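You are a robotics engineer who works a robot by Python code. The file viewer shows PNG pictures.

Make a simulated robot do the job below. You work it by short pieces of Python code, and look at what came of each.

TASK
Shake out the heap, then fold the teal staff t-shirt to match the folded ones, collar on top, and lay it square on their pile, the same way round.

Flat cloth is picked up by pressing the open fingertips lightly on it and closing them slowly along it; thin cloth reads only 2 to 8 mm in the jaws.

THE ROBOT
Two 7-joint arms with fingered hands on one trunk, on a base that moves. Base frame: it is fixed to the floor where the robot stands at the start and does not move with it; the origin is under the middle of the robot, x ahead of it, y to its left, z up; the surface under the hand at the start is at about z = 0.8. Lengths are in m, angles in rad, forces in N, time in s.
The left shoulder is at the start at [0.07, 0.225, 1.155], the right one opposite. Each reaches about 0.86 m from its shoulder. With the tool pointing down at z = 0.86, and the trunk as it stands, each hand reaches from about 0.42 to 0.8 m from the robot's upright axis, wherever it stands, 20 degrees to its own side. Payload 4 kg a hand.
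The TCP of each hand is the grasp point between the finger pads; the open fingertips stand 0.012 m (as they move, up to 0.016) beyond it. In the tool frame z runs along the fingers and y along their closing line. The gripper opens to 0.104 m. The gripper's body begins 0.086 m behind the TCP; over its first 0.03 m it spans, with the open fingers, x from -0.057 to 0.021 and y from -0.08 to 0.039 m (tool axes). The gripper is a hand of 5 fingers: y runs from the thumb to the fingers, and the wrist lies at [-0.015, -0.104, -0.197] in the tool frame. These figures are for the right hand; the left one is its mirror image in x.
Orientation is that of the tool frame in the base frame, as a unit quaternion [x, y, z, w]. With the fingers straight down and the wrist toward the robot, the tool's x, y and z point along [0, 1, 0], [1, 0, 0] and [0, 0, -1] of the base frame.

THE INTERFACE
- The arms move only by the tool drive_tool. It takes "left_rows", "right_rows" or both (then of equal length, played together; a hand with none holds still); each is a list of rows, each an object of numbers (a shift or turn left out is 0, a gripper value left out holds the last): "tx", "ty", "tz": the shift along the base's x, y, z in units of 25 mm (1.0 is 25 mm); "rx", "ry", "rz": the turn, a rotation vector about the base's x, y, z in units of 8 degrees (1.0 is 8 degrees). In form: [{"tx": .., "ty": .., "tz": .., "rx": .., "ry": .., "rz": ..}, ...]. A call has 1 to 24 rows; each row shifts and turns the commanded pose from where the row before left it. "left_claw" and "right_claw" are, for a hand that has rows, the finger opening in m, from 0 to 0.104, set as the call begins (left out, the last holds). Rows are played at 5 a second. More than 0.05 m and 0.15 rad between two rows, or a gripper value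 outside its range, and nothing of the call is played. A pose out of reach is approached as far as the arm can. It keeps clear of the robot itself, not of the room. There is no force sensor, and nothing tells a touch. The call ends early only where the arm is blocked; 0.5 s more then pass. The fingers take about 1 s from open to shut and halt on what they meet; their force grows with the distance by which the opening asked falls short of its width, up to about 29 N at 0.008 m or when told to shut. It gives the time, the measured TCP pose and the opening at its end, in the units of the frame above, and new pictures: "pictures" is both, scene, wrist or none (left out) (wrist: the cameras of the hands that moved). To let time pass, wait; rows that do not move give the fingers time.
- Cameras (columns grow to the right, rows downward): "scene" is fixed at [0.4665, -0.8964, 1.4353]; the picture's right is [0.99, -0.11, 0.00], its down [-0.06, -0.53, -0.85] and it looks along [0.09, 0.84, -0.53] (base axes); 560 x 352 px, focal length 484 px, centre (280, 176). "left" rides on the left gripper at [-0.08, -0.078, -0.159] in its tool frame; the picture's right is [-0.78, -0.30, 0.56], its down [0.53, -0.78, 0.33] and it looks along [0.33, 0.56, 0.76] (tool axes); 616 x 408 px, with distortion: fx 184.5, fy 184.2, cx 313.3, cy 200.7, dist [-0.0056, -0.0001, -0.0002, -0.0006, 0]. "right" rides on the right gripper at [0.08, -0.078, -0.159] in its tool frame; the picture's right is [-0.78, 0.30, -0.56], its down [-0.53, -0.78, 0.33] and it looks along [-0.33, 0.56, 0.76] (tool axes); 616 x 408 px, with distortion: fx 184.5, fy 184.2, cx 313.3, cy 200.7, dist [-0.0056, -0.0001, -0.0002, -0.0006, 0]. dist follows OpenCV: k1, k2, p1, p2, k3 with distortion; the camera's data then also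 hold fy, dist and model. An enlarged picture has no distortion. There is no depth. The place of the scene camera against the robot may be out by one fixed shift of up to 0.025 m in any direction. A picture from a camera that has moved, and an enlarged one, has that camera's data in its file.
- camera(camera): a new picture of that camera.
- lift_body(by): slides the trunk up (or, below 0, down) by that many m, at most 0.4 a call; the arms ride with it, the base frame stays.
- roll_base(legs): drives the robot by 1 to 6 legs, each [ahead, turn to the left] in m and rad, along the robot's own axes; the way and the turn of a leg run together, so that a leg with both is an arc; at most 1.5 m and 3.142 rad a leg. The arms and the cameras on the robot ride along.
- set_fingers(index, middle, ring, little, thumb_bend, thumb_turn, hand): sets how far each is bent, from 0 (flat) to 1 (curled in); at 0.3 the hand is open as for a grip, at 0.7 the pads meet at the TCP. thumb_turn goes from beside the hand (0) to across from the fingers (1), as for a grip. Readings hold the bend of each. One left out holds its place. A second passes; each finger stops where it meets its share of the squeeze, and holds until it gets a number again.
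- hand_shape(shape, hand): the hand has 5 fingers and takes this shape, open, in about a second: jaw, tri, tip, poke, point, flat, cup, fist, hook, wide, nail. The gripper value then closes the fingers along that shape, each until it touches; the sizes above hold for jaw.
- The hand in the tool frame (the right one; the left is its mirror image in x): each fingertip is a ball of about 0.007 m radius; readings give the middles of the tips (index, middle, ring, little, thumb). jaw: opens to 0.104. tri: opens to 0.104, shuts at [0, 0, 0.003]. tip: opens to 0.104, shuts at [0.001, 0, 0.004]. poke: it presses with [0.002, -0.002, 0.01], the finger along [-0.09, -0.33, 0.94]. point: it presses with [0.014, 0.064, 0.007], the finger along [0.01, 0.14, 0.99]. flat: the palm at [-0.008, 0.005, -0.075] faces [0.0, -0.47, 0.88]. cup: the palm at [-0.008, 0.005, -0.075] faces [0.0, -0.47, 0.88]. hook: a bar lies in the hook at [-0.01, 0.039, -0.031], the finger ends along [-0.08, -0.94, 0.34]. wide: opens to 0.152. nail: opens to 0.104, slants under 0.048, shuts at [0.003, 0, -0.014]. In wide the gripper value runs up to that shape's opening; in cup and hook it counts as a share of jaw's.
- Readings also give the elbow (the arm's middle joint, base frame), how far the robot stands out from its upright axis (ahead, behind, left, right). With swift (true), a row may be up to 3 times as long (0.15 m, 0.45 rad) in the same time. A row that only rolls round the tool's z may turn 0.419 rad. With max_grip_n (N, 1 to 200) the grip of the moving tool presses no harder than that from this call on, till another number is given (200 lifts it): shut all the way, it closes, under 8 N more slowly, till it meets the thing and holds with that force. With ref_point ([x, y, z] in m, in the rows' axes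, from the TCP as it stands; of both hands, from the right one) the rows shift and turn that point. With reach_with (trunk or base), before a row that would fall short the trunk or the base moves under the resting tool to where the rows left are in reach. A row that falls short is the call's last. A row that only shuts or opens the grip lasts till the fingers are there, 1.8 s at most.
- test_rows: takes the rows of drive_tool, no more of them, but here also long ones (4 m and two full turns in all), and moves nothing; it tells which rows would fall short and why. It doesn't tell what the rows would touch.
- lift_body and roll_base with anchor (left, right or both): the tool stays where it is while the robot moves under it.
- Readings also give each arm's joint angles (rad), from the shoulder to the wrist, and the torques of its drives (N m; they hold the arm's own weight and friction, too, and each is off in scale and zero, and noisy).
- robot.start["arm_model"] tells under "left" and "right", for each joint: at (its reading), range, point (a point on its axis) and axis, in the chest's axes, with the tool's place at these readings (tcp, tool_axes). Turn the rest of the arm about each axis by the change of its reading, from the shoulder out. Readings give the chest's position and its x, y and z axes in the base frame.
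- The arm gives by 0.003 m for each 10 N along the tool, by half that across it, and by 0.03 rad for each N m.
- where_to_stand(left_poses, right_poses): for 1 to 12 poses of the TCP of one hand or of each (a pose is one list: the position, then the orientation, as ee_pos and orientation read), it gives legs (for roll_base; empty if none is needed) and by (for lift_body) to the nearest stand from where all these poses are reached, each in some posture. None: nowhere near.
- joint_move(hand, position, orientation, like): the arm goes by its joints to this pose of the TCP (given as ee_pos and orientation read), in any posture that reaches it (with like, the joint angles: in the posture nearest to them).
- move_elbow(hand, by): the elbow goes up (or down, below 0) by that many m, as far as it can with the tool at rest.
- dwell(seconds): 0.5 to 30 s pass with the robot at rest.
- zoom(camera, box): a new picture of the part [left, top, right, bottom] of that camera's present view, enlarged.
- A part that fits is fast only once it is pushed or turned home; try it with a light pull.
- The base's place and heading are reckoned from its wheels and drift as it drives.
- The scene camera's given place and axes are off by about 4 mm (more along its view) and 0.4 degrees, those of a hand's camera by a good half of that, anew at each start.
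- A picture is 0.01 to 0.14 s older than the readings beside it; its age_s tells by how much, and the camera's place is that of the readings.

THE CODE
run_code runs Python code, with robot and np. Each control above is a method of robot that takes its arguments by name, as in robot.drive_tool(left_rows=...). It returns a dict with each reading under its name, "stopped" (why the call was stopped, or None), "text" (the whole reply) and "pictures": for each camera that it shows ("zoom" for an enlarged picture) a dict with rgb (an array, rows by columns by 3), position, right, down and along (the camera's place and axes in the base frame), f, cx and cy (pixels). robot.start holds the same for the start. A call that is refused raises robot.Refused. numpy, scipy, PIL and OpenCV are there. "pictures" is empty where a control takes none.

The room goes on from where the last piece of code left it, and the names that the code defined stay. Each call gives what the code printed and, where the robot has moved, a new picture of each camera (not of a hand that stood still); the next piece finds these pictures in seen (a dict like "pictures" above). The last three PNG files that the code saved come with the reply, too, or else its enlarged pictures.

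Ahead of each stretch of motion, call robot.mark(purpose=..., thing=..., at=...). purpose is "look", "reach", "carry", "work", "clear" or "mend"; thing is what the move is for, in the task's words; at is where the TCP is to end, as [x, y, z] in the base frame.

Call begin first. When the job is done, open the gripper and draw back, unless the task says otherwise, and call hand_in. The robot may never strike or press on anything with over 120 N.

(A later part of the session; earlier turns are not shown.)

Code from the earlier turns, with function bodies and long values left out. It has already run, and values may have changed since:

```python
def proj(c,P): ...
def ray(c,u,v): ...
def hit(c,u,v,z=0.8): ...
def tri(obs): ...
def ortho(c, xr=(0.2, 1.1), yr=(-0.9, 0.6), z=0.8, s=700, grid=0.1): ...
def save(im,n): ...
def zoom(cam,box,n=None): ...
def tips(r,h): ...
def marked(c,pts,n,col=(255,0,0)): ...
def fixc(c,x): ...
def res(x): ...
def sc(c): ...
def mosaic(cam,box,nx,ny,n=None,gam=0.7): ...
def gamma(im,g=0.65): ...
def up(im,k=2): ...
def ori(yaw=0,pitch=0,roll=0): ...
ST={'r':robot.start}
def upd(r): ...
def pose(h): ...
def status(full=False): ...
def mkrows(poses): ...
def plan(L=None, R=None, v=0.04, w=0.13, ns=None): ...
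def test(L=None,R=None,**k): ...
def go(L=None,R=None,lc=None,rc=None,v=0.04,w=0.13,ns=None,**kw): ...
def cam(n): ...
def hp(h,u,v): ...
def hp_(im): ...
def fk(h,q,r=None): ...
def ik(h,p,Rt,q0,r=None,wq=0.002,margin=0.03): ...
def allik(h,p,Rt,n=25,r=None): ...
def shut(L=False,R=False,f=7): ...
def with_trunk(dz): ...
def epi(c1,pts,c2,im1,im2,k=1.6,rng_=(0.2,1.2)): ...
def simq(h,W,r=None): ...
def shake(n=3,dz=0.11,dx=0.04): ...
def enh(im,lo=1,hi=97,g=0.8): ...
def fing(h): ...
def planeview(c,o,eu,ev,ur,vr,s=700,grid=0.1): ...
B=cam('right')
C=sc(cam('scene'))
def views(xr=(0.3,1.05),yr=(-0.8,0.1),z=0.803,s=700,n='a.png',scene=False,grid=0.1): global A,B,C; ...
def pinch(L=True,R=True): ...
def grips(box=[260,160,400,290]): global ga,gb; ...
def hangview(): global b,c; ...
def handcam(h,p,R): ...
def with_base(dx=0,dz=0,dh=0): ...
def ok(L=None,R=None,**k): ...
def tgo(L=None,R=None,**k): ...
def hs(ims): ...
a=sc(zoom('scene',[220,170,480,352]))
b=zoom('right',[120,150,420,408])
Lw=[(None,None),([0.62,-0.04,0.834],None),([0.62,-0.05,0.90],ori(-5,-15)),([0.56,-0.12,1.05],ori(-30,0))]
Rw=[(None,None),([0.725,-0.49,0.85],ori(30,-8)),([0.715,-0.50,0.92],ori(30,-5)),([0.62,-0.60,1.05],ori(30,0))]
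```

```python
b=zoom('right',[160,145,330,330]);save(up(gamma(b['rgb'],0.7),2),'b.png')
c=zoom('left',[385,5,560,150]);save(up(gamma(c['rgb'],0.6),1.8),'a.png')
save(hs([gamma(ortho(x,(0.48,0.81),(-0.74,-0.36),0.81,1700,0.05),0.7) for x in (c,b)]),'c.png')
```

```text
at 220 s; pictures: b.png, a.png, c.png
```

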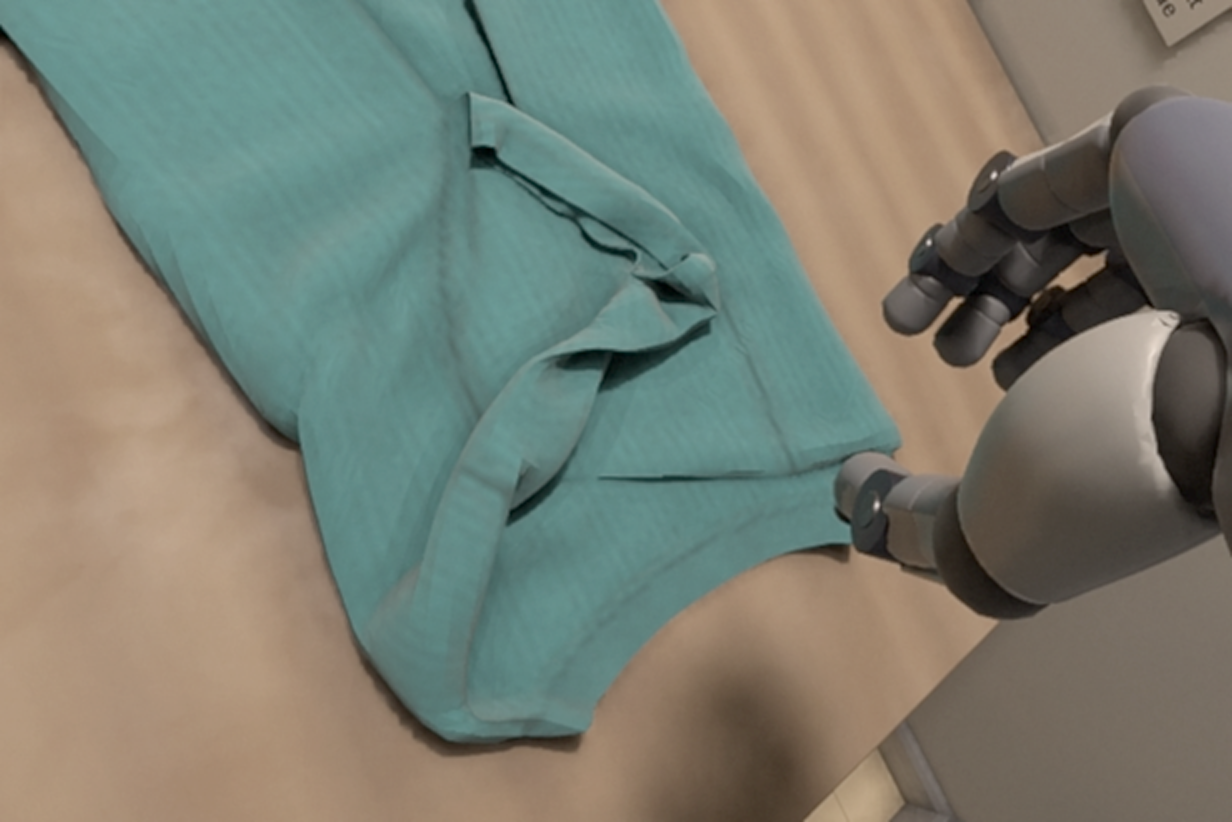

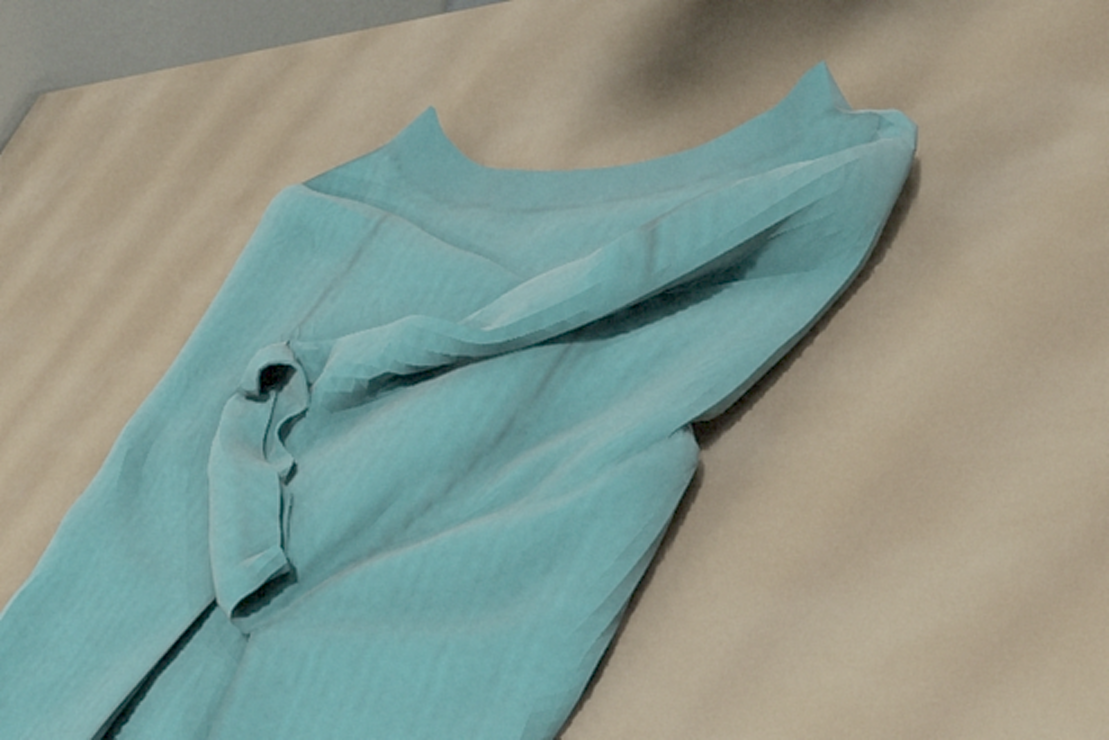

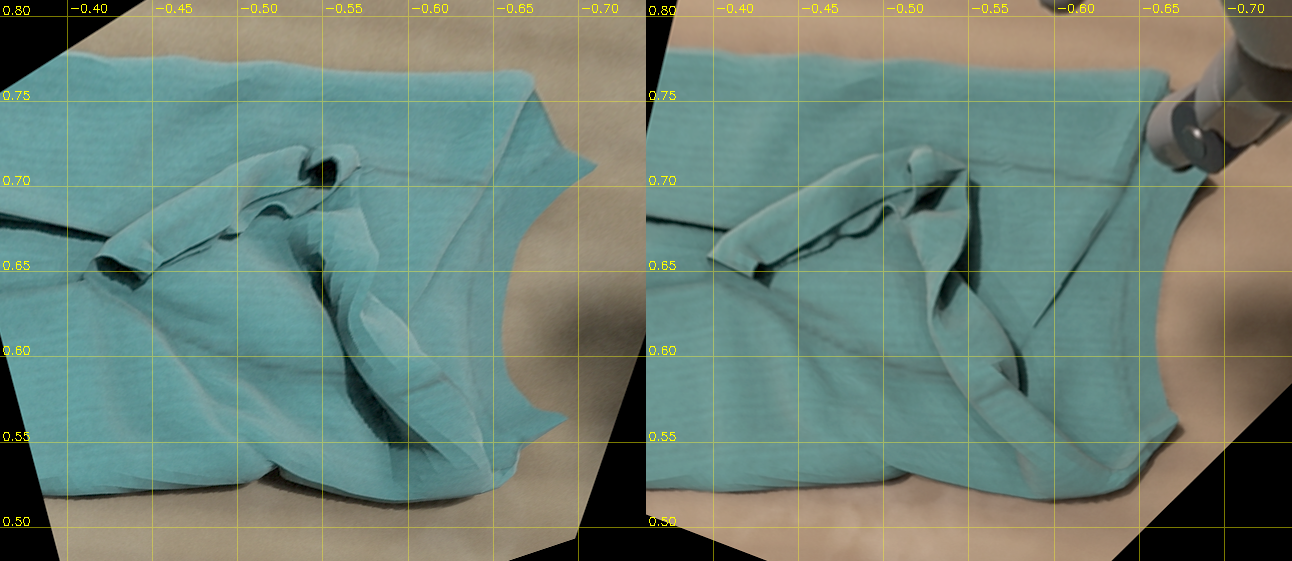

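```python
def segd(a0,a1,b0,b1):
    t=np.linspace(0,1,15)[:,None];Pa=a0+(a1-a0)*t;Pb=b0+(b1-b0)*t
    return np.linalg.norm(Pa[:,None]-Pb[None],axis=-1).min()
def chain(h,q,r):
    p,R,pts=fk(h,q,r);s=1 if h=='right' else -1
    return [(pts[1],pts[3]),(pts[3],pts[5]),(pts[5],p+R.apply([-0.015*s,0.03,-0.07])),(p+R.apply([-0.015*s,0.03,-0.07]),p),(pts[5],p+R.apply([0.08*s,-0.078,-0.159]))]
def sim2(Lw,Rw,r,ql=None,qr=None):
    ql=np.array(ST['r']['left_joint angles']) if ql is None else ql;qr=np.array(ST['r']['right_joint angles']) if qr is None else qr
    for (pl,Rl),(pr,Rr) in zip(Lw,Rw):
        ql,el=ik('left',np.array(pl),Rl,ql,r);qr,er=ik('right',np.array(pr),Rr,qr,r)
        d=min(segd(*x,*y) for x in chain('left',ql,r) for y in chain('right',qr,r))
        print('L',ql.round(2),round(el,3),fk('left',ql,r)[2][3].round(2),'R',qr.round(2),round(er,3),fk('right',qr,r)[2][3].round(2),'d',round(d,3))
    return ql,qr
Lw=[([0.54,-0.4,0.96],ori(-60,0)),([0.537,-0.635,0.96],ori(-80,0)),([0.537,-0.635,0.8135],ori(-80,0)),([0.537,-0.675,0.84],ori(-80,10)),([0.535,-0.55,0.91],ori(-80,5)),([0.53,-0.3,0.92],ori(-80,10)),([0.528,-0.10,0.85],ori(-80,20))]
Rw=[([0.7,-0.62,0.96],ori(55,0)),([0.744,-0.663,0.96],ori(75,0)),([0.744,-0.663,0.8135],ori(75,0)),([0.748,-0.70,0.84],ori(70,0)),([0.75,-0.56,0.91],ori(70,0)),([0.75,-0.31,0.92],ori(70,0)),([0.75,-0.11,0.85],ori(70,0))]
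for dz in(-0.12,-0.2):
    print(dz);sim2(Lw,Rw,with_base(0.08,dz))
```

```text
-0.12
L [ 0.91  0.26 -1.31  1.98  0.64 -1.31  0.58] 0.0 [ 0.5  -0.    1.08] R [ 0.6   0.49 -0.03  1.39  1.03 -1.66 -0.96] 0.0 [ 0.37 -0.66  1.05] d 0.238
L [ 1.23 -0.37 -1.57  1.09  1.1  -0.88  0.21] 0.012 [ 0.51 -0.21  1.17] R [ 0.98  0.47 -0.15  0.75  1.04 -1.75 -1.53] 0.0 [ 0.44 -0.66  1.12] d 0.089
L [ 0.89 -0.37 -1.57  0.88  0.9  -0.68  0.02] 0.03 [ 0.46 -0.2   1.09] R [ 1.06  0.37 -0.19  0.13  1.01 -1.38 -1.94] 0.011 [ 0.47 -0.63  1.14] d 0.143
L [ 0.89 -0.37 -1.57  0.9   0.85 -0.52  0.07] 0.035 [ 0.46 -0.2   1.09] R [ 1.1   0.42 -0.18  0.13  1.01 -1.39 -1.89] 0.012 [ 0.46 -0.65  1.15] d 0.144
L [ 1.03 -0.09 -1.53  1.41  0.86 -0.85  0.25] 0.0 [ 0.52 -0.12  1.11] R [ 0.78  0.34 -0.18  1.    1.   -1.59 -1.28] 0.0 [ 0.42 -0.62  1.07] d 0.118
L [ 0.99  0.73 -1.54  2.1   0.93 -0.67  0.13] 0.0 [0.47 0.14 1.13] R [ 0.74 -0.03 -0.38  1.16  0.75 -1.46 -0.88] 0.0 [ 0.44 -0.49  1.04] d 0.138
L [ 0.14  1.15 -0.8   1.91  2.04 -0.58 -1.42] 0.0 [0.3  0.25 1.13] R [ 1.07 -0.37 -1.2   0.36  1.37 -0.81 -0.82] 0.002 [ 0.48 -0.38  1.14] d 0.143
-0.2
L [ 1.08  0.22 -1.23  2.04  0.81 -1.45  0.65] 0.0 [ 0.53 -0.01  1.05] R [ 0.73  0.51 -0.03  1.45  1.07 -1.8  -0.84] 0.0 [ 0.39 -0.67  0.99] d 0.238
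L [ 1.45 -0.37 -1.57  1.15  1.29 -0.92  0.26] 0.01 [ 0.52 -0.21  1.16] R [ 1.07  0.49 -0.16  0.84  1.08 -1.87 -1.4 ] 0.0 [ 0.45 -0.67  1.07] d 0.081
L [ 1.06 -0.37 -1.57  1.01  0.99 -0.81  0.13] 0.017 [ 0.49 -0.2   1.05] R [ 0.97  0.44 -0.19  0.55  1.04 -1.61 -1.68] 0.0 [ 0.45 -0.65  1.04] d 0.117
L [ 1.06 -0.37 -1.57  1.03  0.92 -0.64  0.2 ] 0.023 [ 0.49 -0.2   1.05] R [ 1.05  0.48 -0.18  0.47  1.03 -1.6  -1.66] 0.0 [ 0.45 -0.66  1.06] d 0.13
L [ 1.22 -0.09 -1.51  1.52  0.99 -0.94  0.35] 0.0 [ 0.54 -0.12  1.08] R [ 0.86  0.36 -0.17  1.13  1.03 -1.73 -1.14] 0.0 [ 0.44 -0.63  1.01] d 0.092
L [ 1.17  0.75 -1.49  2.22  1.08 -0.78  0.2 ] 0.0 [0.49 0.15 1.1 ] R [ 0.85 -0.02 -0.39  1.27  0.8  -1.61 -0.76] 0.0 [ 0.46 -0.5   0.99] d 0.138
L [ 0.58  1.37 -1.18  2.1   2.18 -0.49 -1.34] 0.0 [0.32 0.27 1.13] R [ 0.97 -0.37 -0.64  0.7   0.72 -1.15 -0.68] 0.0 [ 0.47 -0.38  1.03] d 0.144
at 220 s; pictures: none, as the robot has not moved
```

```python
for dh in(-0.2,-0.3):
    print('start',dh);sim2(Lw[1:6],Rw[1:6],with_base(0.08,-0.2,dh),np.array([1,0.1,-1.4,1.4,0.9,-0.9,0.2]),np.array([0.9,0.5,-0.3,0.9,1,-1.4,-1.2]))
for dh in(0.0,0.15,0.3):
    print('end',dh);sim2(Lw[4:],Rw[4:],with_base(0.08,-0.2,dh),np.array([1,0.1,-1.4,1.4,0.9,-0.9,0.2]),np.array([0.9,0.5,-0.3,0.9,1,-1.4,-1.2]))
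```

```text
start -0.2
L [ 1.25 -0.17 -1.31  1.32  0.99 -1.17  0.32] 0.0 [ 0.55 -0.23  1.1 ] R [ 1.39  0.19 -0.35  0.27  1.03 -1.7  -1.63] 0.0 [ 0.45 -0.64  1.15] d 0.074
L [ 1.03 -0.18 -1.46  1.15  0.85 -0.91  0.25] 0.0 [ 0.52 -0.22  1.03] R [ 1.23  0.16 -0.36  0.13  1.04 -1.45 -1.83] 0.019 [ 0.44 -0.63  1.1 ] d 0.122
L [ 1.02 -0.21 -1.42  1.13  0.77 -0.76  0.28] 0.0 [ 0.52 -0.23  1.03] R [ 1.27  0.22 -0.34  0.12  1.04 -1.45 -1.78] 0.022 [ 0.44 -0.65  1.12] d 0.119
L [ 1.1   0.14 -1.37  1.71  0.84 -1.07  0.42] 0.0 [ 0.57 -0.12  1.05] R [ 1.07  0.14 -0.36  0.8   1.02 -1.63 -1.25] 0.0 [ 0.43 -0.62  1.05] d 0.111
L [ 0.98  1.02 -1.32  2.38  0.97 -0.81  0.29] 0.0 [0.51 0.15 1.09] R [ 0.99 -0.22 -0.53  0.96  0.84 -1.49 -0.85] 0.0 [ 0.44 -0.5   1.03] d 0.138
start -0.3
L [ 1.25 -0.04 -1.29  1.43  0.96 -1.2   0.4 ] 0.0 [ 0.58 -0.23  1.09] R [ 1.46  0.06 -0.43  0.13  1.08 -1.62 -1.68] 0.016 [ 0.43 -0.63  1.18] d 0.084
L [ 1.03 -0.05 -1.43  1.27  0.8  -0.94  0.35] 0.0 [ 0.55 -0.22  1.03] R [ 1.24  0.06 -0.44  0.13  1.09 -1.41 -1.82] 0.036 [ 0.42 -0.63  1.1 ] d 0.109
L [ 1.01 -0.08 -1.4   1.25  0.7  -0.8   0.38] 0.0 [ 0.54 -0.23  1.02] R [ 1.28  0.11 -0.42  0.13  1.08 -1.42 -1.77] 0.039 [ 0.42 -0.64  1.12] d 0.107
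L [ 1.09  0.26 -1.34  1.81  0.81 -1.1   0.49] 0.0 [ 0.59 -0.13  1.05] R [ 1.2  -0.   -0.45  0.53  1.05 -1.55 -1.35] 0.0 [ 0.42 -0.61  1.09] d 0.125
L [ 0.96  1.17 -1.34  2.45  0.9  -0.75  0.37] 0.0 [0.53 0.15 1.11] R [ 1.07 -0.34 -0.59  0.76  0.9  -1.41 -0.92] 0.0 [ 0.43 -0.49  1.06] d 0.138
end 0.0
L [ 1.1  -0.1  -1.39  1.52  0.91 -1.04  0.26] 0.0 [ 0.53 -0.12  1.05] R [ 0.88  0.44 -0.31  1.13  1.16 -1.66 -1.1 ] 0.0 [ 0.43 -0.65  1.02] d 0.107
L [ 1.    0.73 -1.3   2.22  1.07 -0.9   0.12] 0.0 [0.48 0.14 1.06] R [ 0.88  0.06 -0.51  1.27  0.92 -1.54 -0.7 ] 0.0 [ 0.46 -0.52  1.  ] d 0.138
L [ 0.39  1.35 -0.97  2.1   2.11 -0.53 -1.28] 0.0 [0.31 0.27 1.12] R [ 0.97 -0.36 -0.67  0.7   0.76 -1.14 -0.67] 0.0 [ 0.47 -0.39  1.04] d 0.144
end 0.15
L [ 1.1  -0.27 -1.42  1.38  0.98 -1.01  0.13] 0.0 [ 0.49 -0.12  1.06] R [ 0.71  0.63 -0.17  1.3   1.23 -1.67 -1.04] 0.0 [ 0.44 -0.66  1.  ] d 0.109
L [ 1.02  0.54 -1.31  2.1   1.14 -0.94 -0.  ] 0.0 [0.45 0.14 1.04] R [ 0.79  0.24 -0.42  1.45  0.94 -1.58 -0.62] 0.0 [ 0.48 -0.54  0.98] d 0.138
L [ 0.49  1.1  -0.94  2.01  1.88 -0.74 -1.1 ] 0.0 [0.28 0.26 1.05] R [ 0.86 -0.16 -0.62  1.    0.71 -1.24 -0.56] 0.0 [ 0.49 -0.4   1.  ] d 0.144
end 0.3
L [ 1.21 -0.37 -1.57  1.31  1.14 -0.85  0.1 ] 0.016 [ 0.47 -0.1   1.09] R [ 0.49  0.77  0.06  1.43  1.29 -1.68 -1.01] 0.0 [ 0.44 -0.67  0.99] d 0.122
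L [ 1.21  0.38 -1.51  1.97  1.27 -0.81 -0.05] 0.0 [0.44 0.14 1.08] R [ 0.66  0.37 -0.26  1.61  0.95 -1.63 -0.57] 0.0 [ 0.49 -0.54  0.96] d 0.138
L [ 0.76  0.92 -1.18  1.9   1.89 -0.79 -1.1 ] 0.0 [0.27 0.25 1.04] R [ 0.76 -0.01 -0.51  1.22  0.66 -1.32 -0.5 ] 0.0 [ 0.5  -0.4   0.97] d 0.144
at 220 s; pictures: none, as the robot has not moved
```

```python
Lw=[([0.56,-0.4,0.95],ori(-60,0)),([0.537,-0.635,0.88],ori(-80,0)),([0.537,-0.635,0.8135],ori(-80,0)),([0.537,-0.675,0.84],ori(-80,5)),([0.535,-0.55,0.91],ori(-80,5)),([0.53,-0.35,0.92],ori(-80,10)),([0.528,-0.10,0.85],ori(-80,20))]
Rw=[([0.72,-0.64,0.95],ori(55,0)),([0.744,-0.663,0.88],ori(68,0)),([0.744,-0.663,0.8135],ori(68,0)),([0.748,-0.70,0.84],ori(68,0)),([0.75,-0.56,0.91],ori(68,0)),([0.75,-0.36,0.92],ori(68,0)),([0.75,-0.11,0.85],ori(68,0))]
for dx,dz,dh in((0.11,-0.18,-0.1),(0.11,-0.18,-0.14)):
    print(dx,dz,dh);ql,qr=sim2(Lw[:6],Rw[:6],with_base(dx,dz,dh),np.array([1,0.1,-1.4,1.4,0.9,-0.9,0.2]),np.array([0.9,0.5,-0.3,0.9,1,-1.4,-1.2]))
sim2(Lw[5:],Rw[5:],with_base(0.11,-0.18,0.2),ql,qr)
```

```text
0.11 -0.18 -0.1
L [ 1.03  0.36 -1.29  2.14  0.73 -1.41  0.74] 0.0 [ 0.58 -0.01  1.06] R [ 0.78  0.52 -0.24  1.34  1.16 -1.66 -0.9 ] 0.0 [ 0.39 -0.7   1.02] d 0.256
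L [ 1.03 -0.3  -1.4   1.21  0.82 -1.04  0.26] 0.0 [ 0.53 -0.22  1.06] R [ 0.9   0.45 -0.31  0.9   1.17 -1.62 -1.36] 0.0 [ 0.42 -0.68  1.04] d 0.102
L [ 0.94 -0.31 -1.47  1.08  0.78 -0.9   0.2 ] 0.0 [ 0.51 -0.22  1.03] R [ 0.87  0.41 -0.33  0.72  1.16 -1.5  -1.51] 0.0 [ 0.42 -0.67  1.03] d 0.114
L [ 1.05 -0.37 -1.57  1.01  0.86 -0.76  0.29] 0.004 [ 0.52 -0.24  1.06] R [ 0.99  0.43 -0.33  0.57  1.16 -1.55 -1.59] 0.0 [ 0.44 -0.68  1.06] d 0.11
L [ 1.13  0.03 -1.5   1.68  0.82 -1.01  0.49] 0.0 [ 0.58 -0.12  1.07] R [ 0.84  0.35 -0.35  1.18  1.12 -1.63 -1.08] 0.0 [ 0.43 -0.65  1.02] d 0.11
L [ 1.05  0.7  -1.48  2.29  0.79 -0.87  0.45] 0.0 [0.55 0.1  1.08] R [ 0.81  0.06 -0.52  1.33  0.92 -1.55 -0.73] 0.0 [ 0.45 -0.55  1.  ] d 0.136
0.11 -0.18 -0.14
L [ 1.02  0.4  -1.27  2.17  0.72 -1.43  0.76] 0.0 [ 0.59 -0.01  1.06] R [ 0.83  0.47 -0.28  1.29  1.15 -1.66 -0.91] 0.0 [ 0.39 -0.69  1.03] d 0.256
L [ 1.03 -0.25 -1.39  1.25  0.8  -1.05  0.29] 0.0 [ 0.54 -0.22  1.06] R [ 0.95  0.4  -0.34  0.83  1.16 -1.61 -1.39] 0.0 [ 0.42 -0.68  1.05] d 0.102
L [ 0.94 -0.26 -1.46  1.13  0.76 -0.91  0.24] 0.0 [ 0.52 -0.22  1.03] R [ 0.93  0.35 -0.36  0.64  1.14 -1.49 -1.54] 0.0 [ 0.43 -0.66  1.04] d 0.115
L [ 0.96 -0.34 -1.43  1.04  0.75 -0.84  0.23] 0.0 [ 0.51 -0.24  1.04] R [ 1.06  0.37 -0.36  0.46  1.14 -1.52 -1.64] 0.0 [ 0.44 -0.67  1.08] d 0.113
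L [ 0.99  0.05 -1.36  1.72  0.74 -1.12  0.4 ] 0.0 [ 0.57 -0.13  1.04] R [ 0.88  0.3  -0.38  1.12  1.11 -1.63 -1.1 ] 0.0 [ 0.43 -0.64  1.03] d 0.11
L [ 0.87  0.73 -1.29  2.32  0.78 -0.97  0.36] 0.0 [0.54 0.09 1.05] R [ 0.84  0.01 -0.54  1.28  0.91 -1.54 -0.75] 0.0 [ 0.45 -0.55  1.01] d 0.136
L [ 0.98  0.35 -1.39  2.05  0.98 -0.97  0.11] 0.0 [0.48 0.09 1.04] R [ 0.59  0.35 -0.26  1.66  0.95 -1.63 -0.62] 0.0 [ 0.47 -0.57  0.97] d 0.136
L [ 0.42  1.06 -0.93  2.03  1.83 -0.75 -1.13] 0.0 [0.28 0.26 1.06] R [ 0.7  -0.12 -0.57  1.21  0.58 -1.29 -0.48] 0.0 [ 0.49 -0.41  0.98] d 0.142
at 220 s; pictures: none, as the robot has not moved
```

```python
robot.mark(purpose='reach',thing='teal staff t-shirt: both shoulder corners',at=[0.744,-0.663,0.8135])
upd(robot.roll_base(legs=[[0.11,-0.125]]))
upd(robot.lift_body(by=-0.11))
status()
Lw=[([0.58,-0.38,0.95],ori(-62,0)),([0.54,-0.615,0.955],ori(-80,0))]
Rw=[([0.73,-0.665,0.96],ori(50,0)),([0.746,-0.668,0.96],ori(68,0))]
tgo(L=Lw,R=Rw,lc=0.062,rc=0.062,v=0.045)
status();views(xr=(0.45,0.85),yr=(-0.78,-0.35),s=1400,z=0.808,grid=0.05)
```

```text
left [ 0.68  -0.198  0.94 ] ypr [-37.  -0.  -0.] gap 0.0319 elb [0.4851, 0.163, 1.139] q [ 0.71  0.97 -1.06  2.11  0.69 -1.07  0.67]
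right [ 0.679 -0.682  0.941] ypr [23.  0. -0.] gap 0.031 elb [0.308, -0.671, 1.02] q [ 0.43  0.44 -0.    1.59  0.79 -1.46 -0.55]
t 223.4 base [0.1788, -0.2695, -0.214] chest [0.1775, -0.2695, 1.2839] out [0.64, 0.27, 0.56, 0.43]
left [ 0.54  -0.615  0.954] ypr [-80.   0.   0.] gap 0.0603 elb [0.562, -0.2, 1.147] q [ 1.13 -0.17 -1.5   1.36  0.88 -1.    0.38]
right [ 0.746 -0.667  0.959] ypr [68.  0.  0.] gap 0.0605 elb [0.428, -0.673, 1.118] q [ 0.94  0.37 -0.24  0.84  1.07 -1.66 -1.39]
t 226.2 base [0.1788, -0.2695, -0.214] chest [0.1777, -0.269, 1.2841] out [0.7, 0.27, 0.31, 0.43]
at 226 s; pictures: scene, right, left, a.png
```

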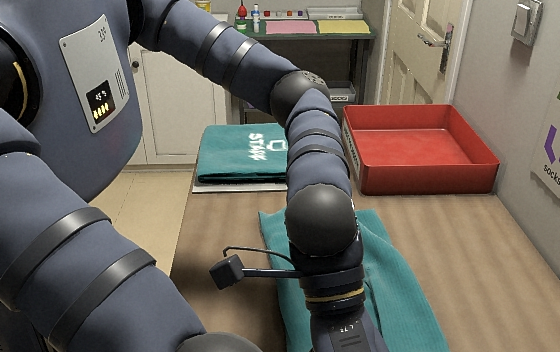

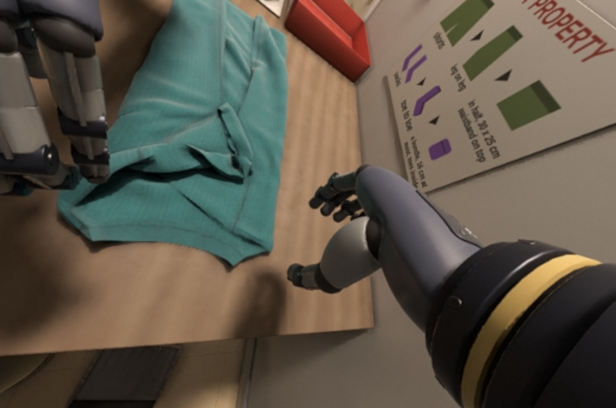

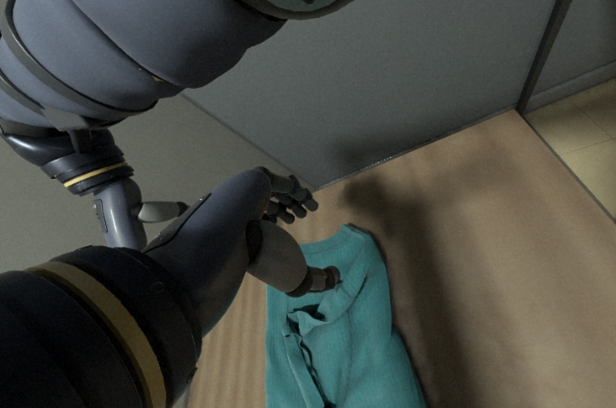

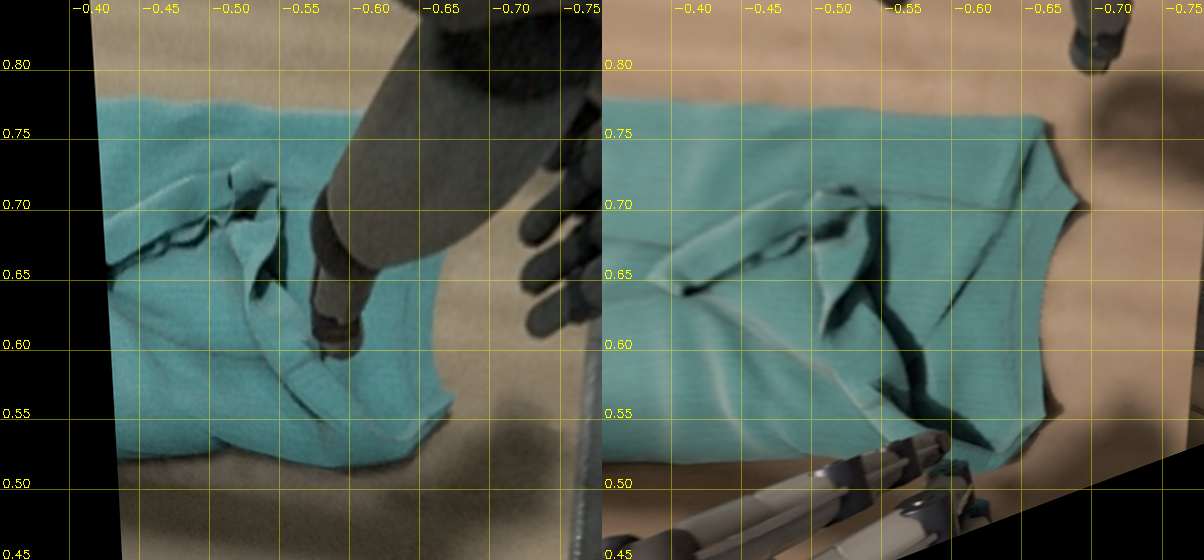

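```python
upd(robot.lift_body(by=-0.075))
tgo(L=[([0.539,-0.638,0.85],None),([0.539,-0.638,0.8135],None)],R=[([0.739,-0.66,0.85],ori(72,0)),([0.739,-0.66,0.8135],None)],v=[0.03,0.016]);status()
pinch();grips()
```

```text
left [ 0.538 -0.638  0.814] ypr [-80.   0.  -0.] gap 0.0603 elb [0.534, -0.224, 1.046] q [ 1.02 -0.26 -1.55  1.13  0.85 -0.86  0.29]
right [ 0.739 -0.659  0.815] ypr [72.  0. -0.] gap 0.0605 elb [0.428, -0.66, 1.03] q [ 0.9   0.34 -0.26  0.69  1.06 -1.57 -1.57]
t 229.2 base [0.1788, -0.2695, -0.214] chest [0.1767, -0.2691, 1.2085] out [0.7, 0.27, 0.31, 0.42]
gaps 0.0361 0.0348 t 230.6
left gap 0.0026 [0.68, 0.7, 0.71, 0.7, 0.67, 1.0] [[-0.0058, 0.0064, 0.0047], [0.0104, 0.0059, 0.0052], [0.0273, 0.0018, 0.0015], [0.0424, 0.0088, -0.0121], [0.001, -0.0186, 0.0047]] pos [0.5378, -0.6376, 0.8157]
right gap 0.004 [0.65, 0.66, 0.71, 0.72, 0.68, 1.0] [[0.0059, 0.0113, 0.0053], [-0.0113, 0.0123, 0.0046], [-0.0285, 0.003, 0.0008], [-0.0433, 0.0038, -0.0119], [0.0011, -0.0123, 0.0042]] pos [0.7395, -0.6575, 0.8158]
at 232 s; pictures: scene, right, left, g.png
```

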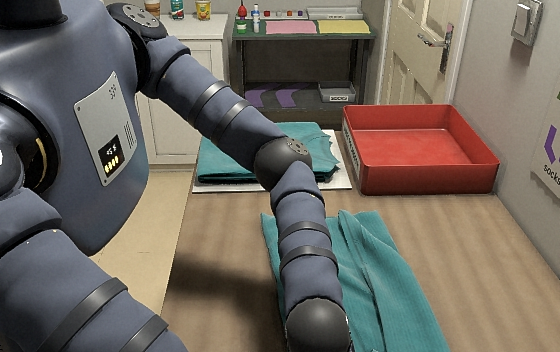

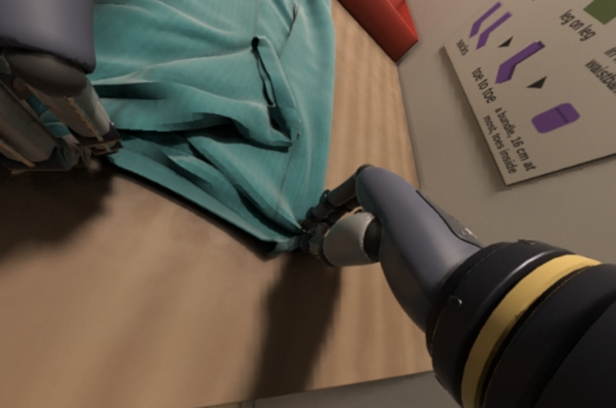

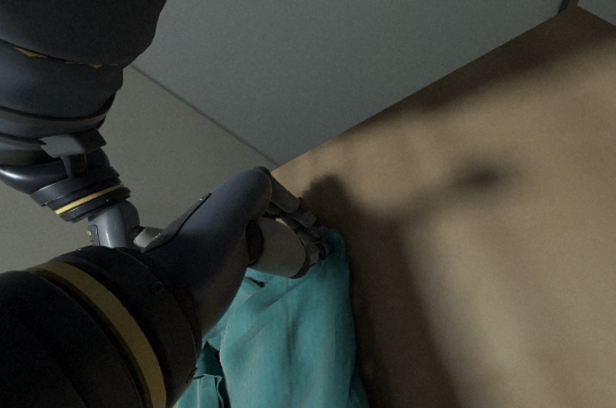

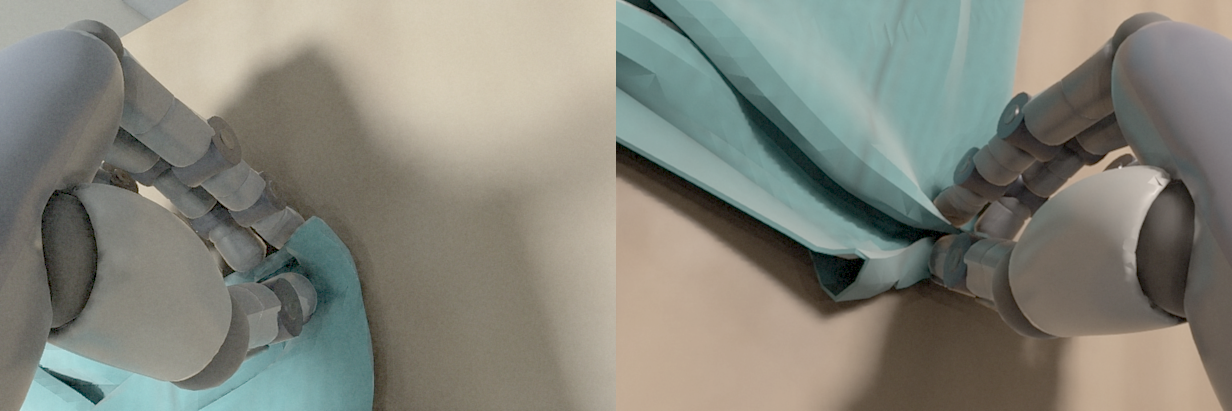

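```python
robot.mark(purpose='work',thing='teal staff t-shirt: fold the collar half over the hem half',at=[0.745,-0.10,0.85])
Lw=[(None,None),([0.535,-0.655,0.84],None),([0.533,-0.62,0.89],ori(-80,3)),([0.532,-0.53,0.915],ori(-80,5))]
Rw=[(None,None),([0.742,-0.675,0.84],ori(70,0)),([0.745,-0.638,0.89],None),([0.747,-0.545,0.915],None)]
tgo(L=Lw,R=Rw,lc=0,rc=0,max_grip_n=200,ns=[2,0,0,0],v=0.022)
status();fing('left');fing('right')
b=zoom('right',[40,60,400,380]);save(up(gamma(b['rgb'],0.6),1.8),'b.png')
```

```text
left [ 0.533 -0.53   0.912] ypr [-80.   5.  -0.] gap 0.0 elb [0.596, -0.106, 1.082] q [ 1.17  0.13 -1.52  1.8   0.83 -1.01  0.56]
right [ 0.746 -0.547  0.912] ypr [70. -1.  0.] gap 0.0 elb [0.432, -0.63, 1.013] q [ 0.86  0.24 -0.29  1.16  1.02 -1.7  -1.1 ]
t 235.9 base [0.1788, -0.2695, -0.214] chest [0.1778, -0.27, 1.2093] out [0.68, 0.27, 0.31, 0.36]
left gap 0.0 [0.7, 0.71, 0.71, 0.72, 0.68, 1.0] [[-0.0058, 0.0015, 0.0029], [0.01, 0.0028, 0.0036], [0.0273, 0.0015, 0.0003], [0.0419, 0.0011, -0.0115], [0.0, -0.0099, 0.0038]] pos [0.5331, -0.5297, 0.9125]
right gap 0.0 [0.68, 0.68, 0.71, 0.72, 0.7, 1.0] [[0.0053, 0.0081, 0.0054], [-0.0106, 0.0088, 0.0052], [-0.0282, 0.0009, 0.0009], [-0.0421, 0.003, -0.0119], [-0.0012, -0.0052, 0.0026]] pos [0.7465, -0.547, 0.9117]
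at 236 s; pictures: scene, right, left, b.png
```

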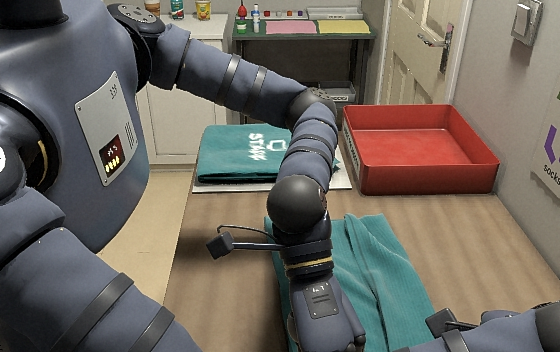

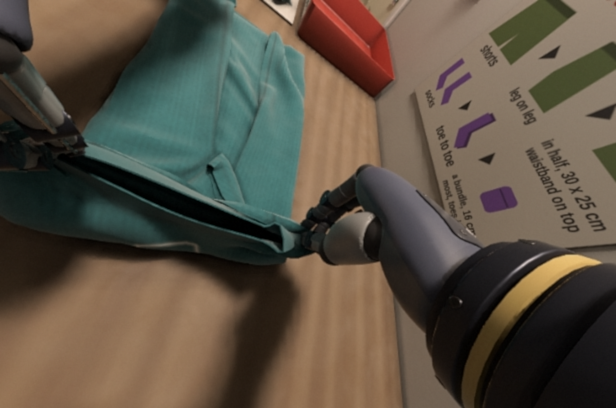

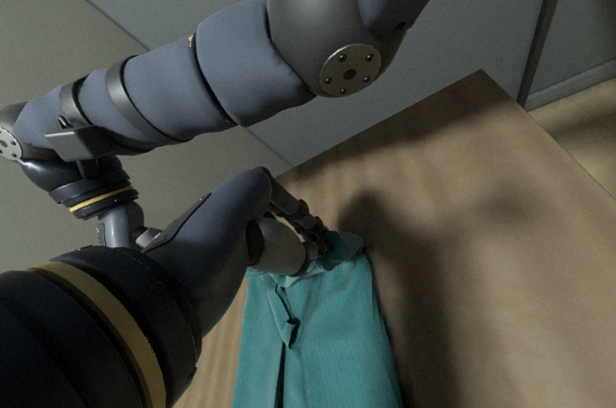

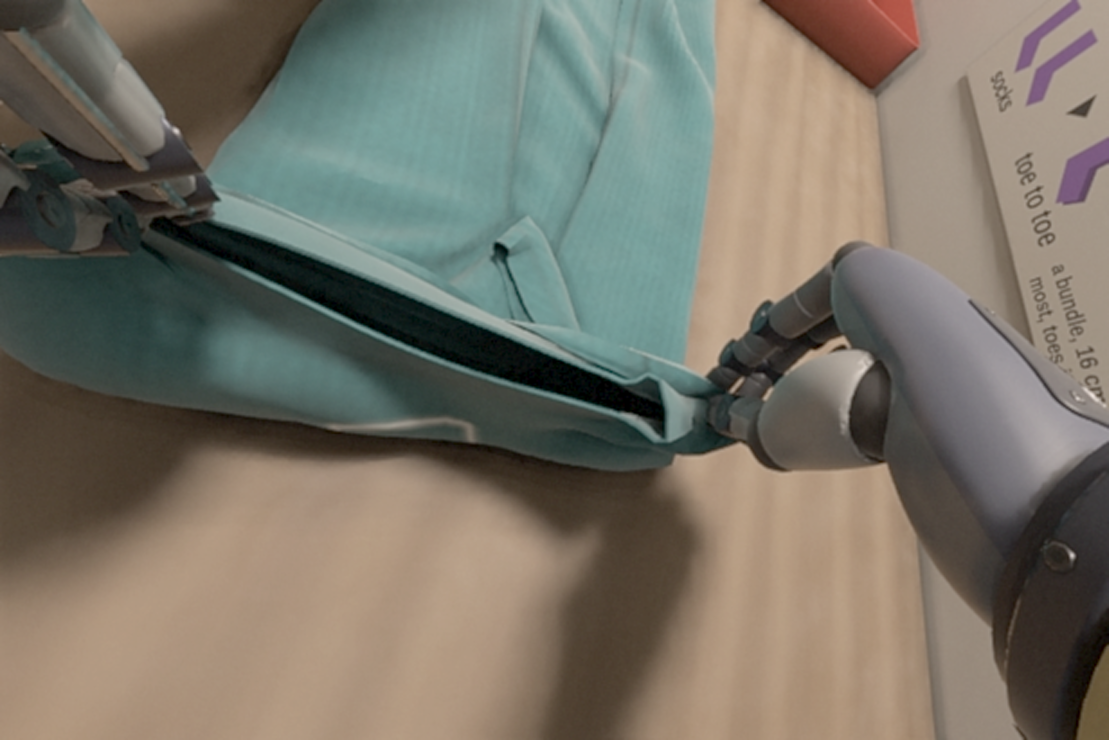

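```python
tgo(L=[([0.535,-0.36,0.925],ori(-78,8))],R=[([0.746,-0.375,0.925],ori(70,0))],v=0.03)
upd(robot.roll_base(legs=[[0,0.33]],anchor='both'))
status()
tgo(L=[([0.535,-0.22,0.905],ori(-75,12))],R=[([0.746,-0.235,0.905],ori(70,-3))],v=0.03)
status();views(xr=(0.45,0.85),yr=(-0.55,0.08),s=750,z=0.808,grid=0.05,scene=True)
```

```text
left [ 0.536 -0.355  0.925] ypr [-77.   8.   0.] gap 0.0 elb [0.502, 0.086, 1.094] q [ 1.2   0.32 -1.56  2.03  1.   -0.87  0.29]
right [ 0.747 -0.367  0.925] ypr [71.  0. -0.] gap 0.0 elb [0.483, -0.608, 0.984] q [ 0.64  0.49 -0.37  1.68  1.09 -1.54 -0.58]
t 241.8 base [0.1786, -0.2726, 0.127] chest [0.1777, -0.27, 1.2092] out [0.62, 0.27, 0.37, 0.45]
left [ 0.535 -0.22   0.904] ypr [-75.  12.   0.] gap 0.0 elb [0.41, 0.213, 1.113] q [ 1.16  0.81 -1.6   2.21  1.16 -0.62 -0.02]
right [ 0.746 -0.235  0.905] ypr [70. -3. -0.] gap 0.0 elb [0.514, -0.518, 0.984] q [ 0.75  0.23 -0.59  1.54  0.87 -1.49 -0.41]
t 243.5 base [0.1786, -0.2726, 0.127] chest [0.1779, -0.2705, 1.21] out [0.64, 0.27, 0.51, 0.36]
at 244 s; pictures: scene, right, left, a.png
```

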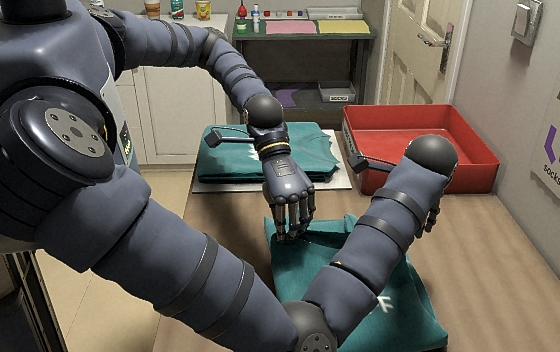

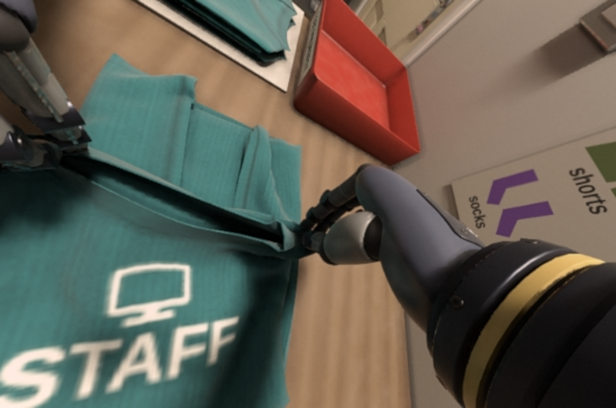

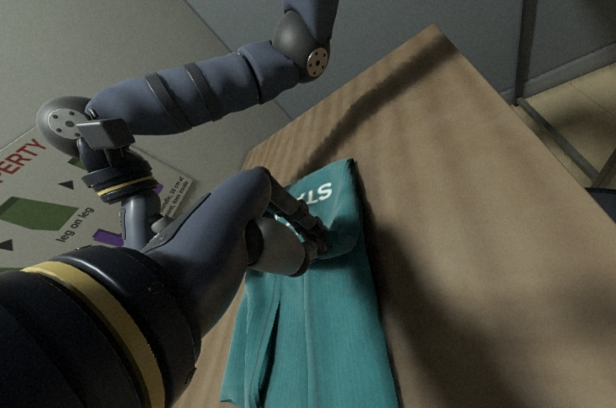

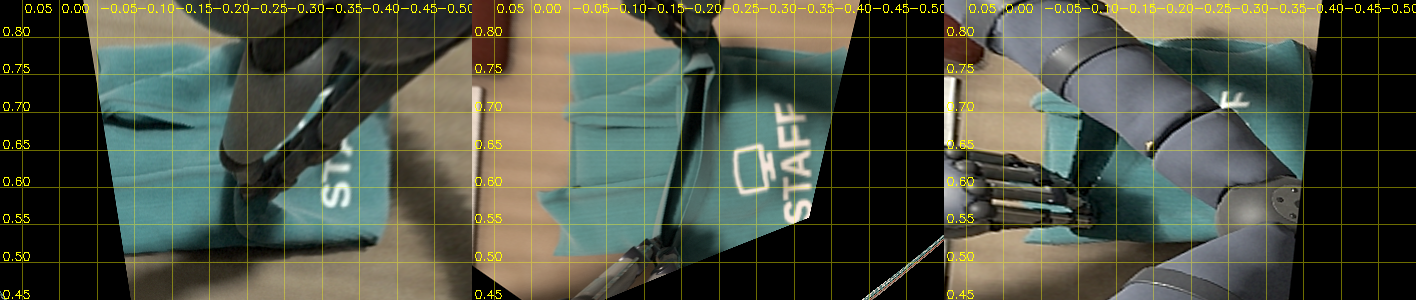

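```python
tgo(L=[([0.535,-0.125,0.875],ori(-78,20)),([0.535,-0.088,0.842],ori(-80,25))],R=[([0.748,-0.138,0.875],ori(72,-8)),([0.749,-0.098,0.842],ori(72,-14))],v=0.02)
status();views(xr=(0.45,0.85),yr=(-0.45,0.08),s=900,z=0.812,grid=0.05,scene=True)
```

```text
left [ 0.536 -0.088  0.842] ypr [-80.  25.  -0.] gap 0.0 elb [0.294, 0.265, 1.099] q [ 0.78  1.13 -1.38  1.91  2.31 -0.63 -1.54]
right [ 0.749 -0.099  0.842] ypr [ 72. -14.  -0.] gap 0.0 elb [0.551, -0.395, 1.049] q [ 1.03 -0.11 -1.    0.9   0.89 -1.27 -0.33]
t 246.2 base [0.1786, -0.2726, 0.127] chest [0.1778, -0.2701, 1.2089] out [0.66, 0.27, 0.59, 0.31]
at 246 s; pictures: scene, right, left, a.png
```

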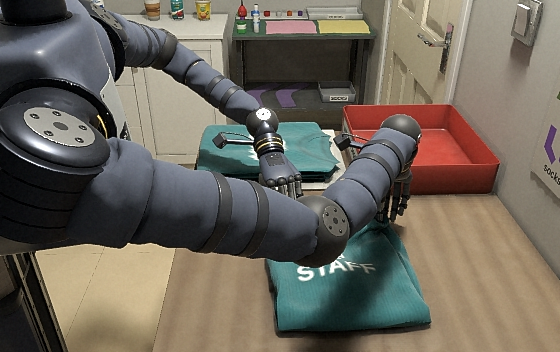

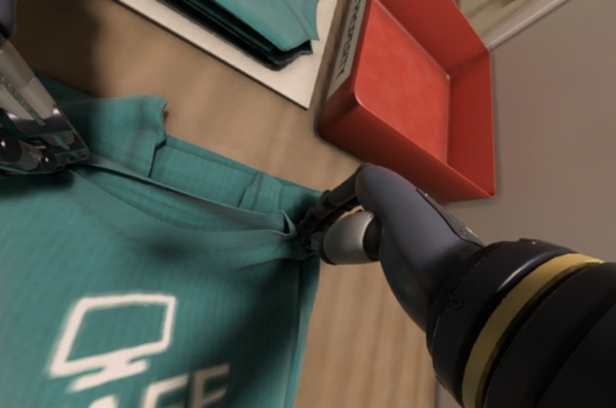

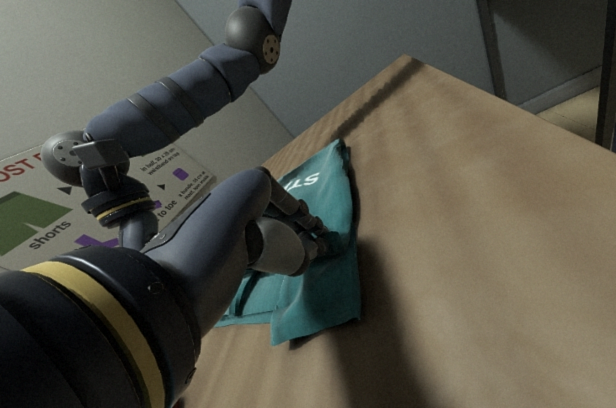

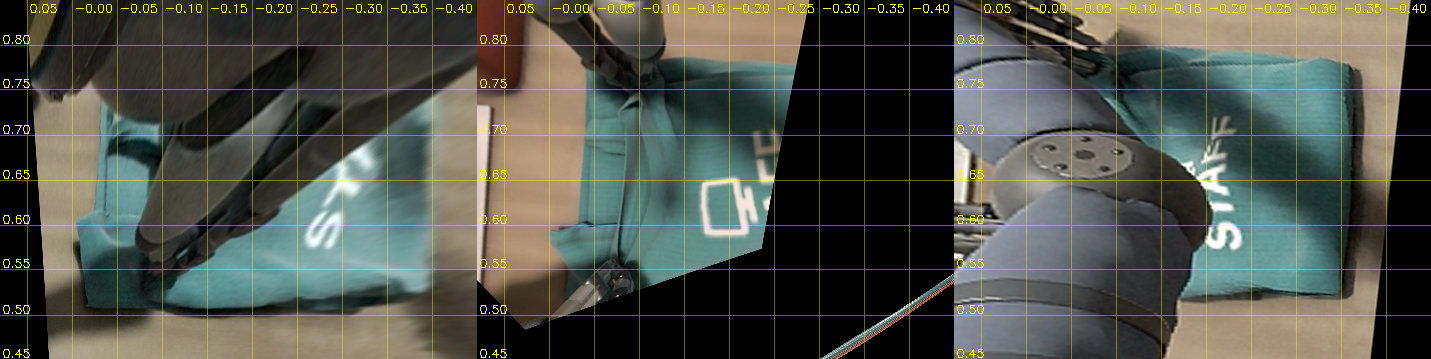

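```python
print('bin rim',tri([(B,358,103),(C,362,164)]),'bin foot',hit(B,321,134,0.8))
tgo(L=[([0.535,-0.055,0.85],ori(-80,22)),([0.535,-0.032,0.84],None)],R=[([0.747,-0.068,0.85],ori(72,2)),([0.747,-0.045,0.84],ori(72,6))],v=0.015)
status();views(xr=(0.45,0.85),yr=(-0.45,0.08),s=900,z=0.815,grid=0.05,scene=True)
b=zoom('right',[20,60,380,408]);save(up(gamma(b['rgb'],0.6),1.8),'b.png')
```

```text
bin rim (array([0.75280879, 0.02871094, 0.89402711]), [array([ 1.2, -0.4]), array([-0.3,  0.4])]) bin foot [0.76246131 0.04669615 0.8       ]
left [ 0.534 -0.032  0.84 ] ypr [-80.  23.   0.] gap 0.0 elb [0.273, 0.275, 1.117] q [ 0.76  1.22 -1.34  1.86  2.37 -0.74 -1.63]
right [ 0.747 -0.044  0.84 ] ypr [72.  6. -0.] gap 0.0 elb [0.546, -0.421, 1.029] q [ 0.96 -0.03 -1.09  1.02  1.02 -0.89 -0.33]
t 247.8 base [0.1786, -0.2726, 0.127] chest [0.1776, -0.2696, 1.209] out [0.66, 0.27, 0.6, 0.31]
at 248 s; pictures: scene, right, left, a.png, b.png
```

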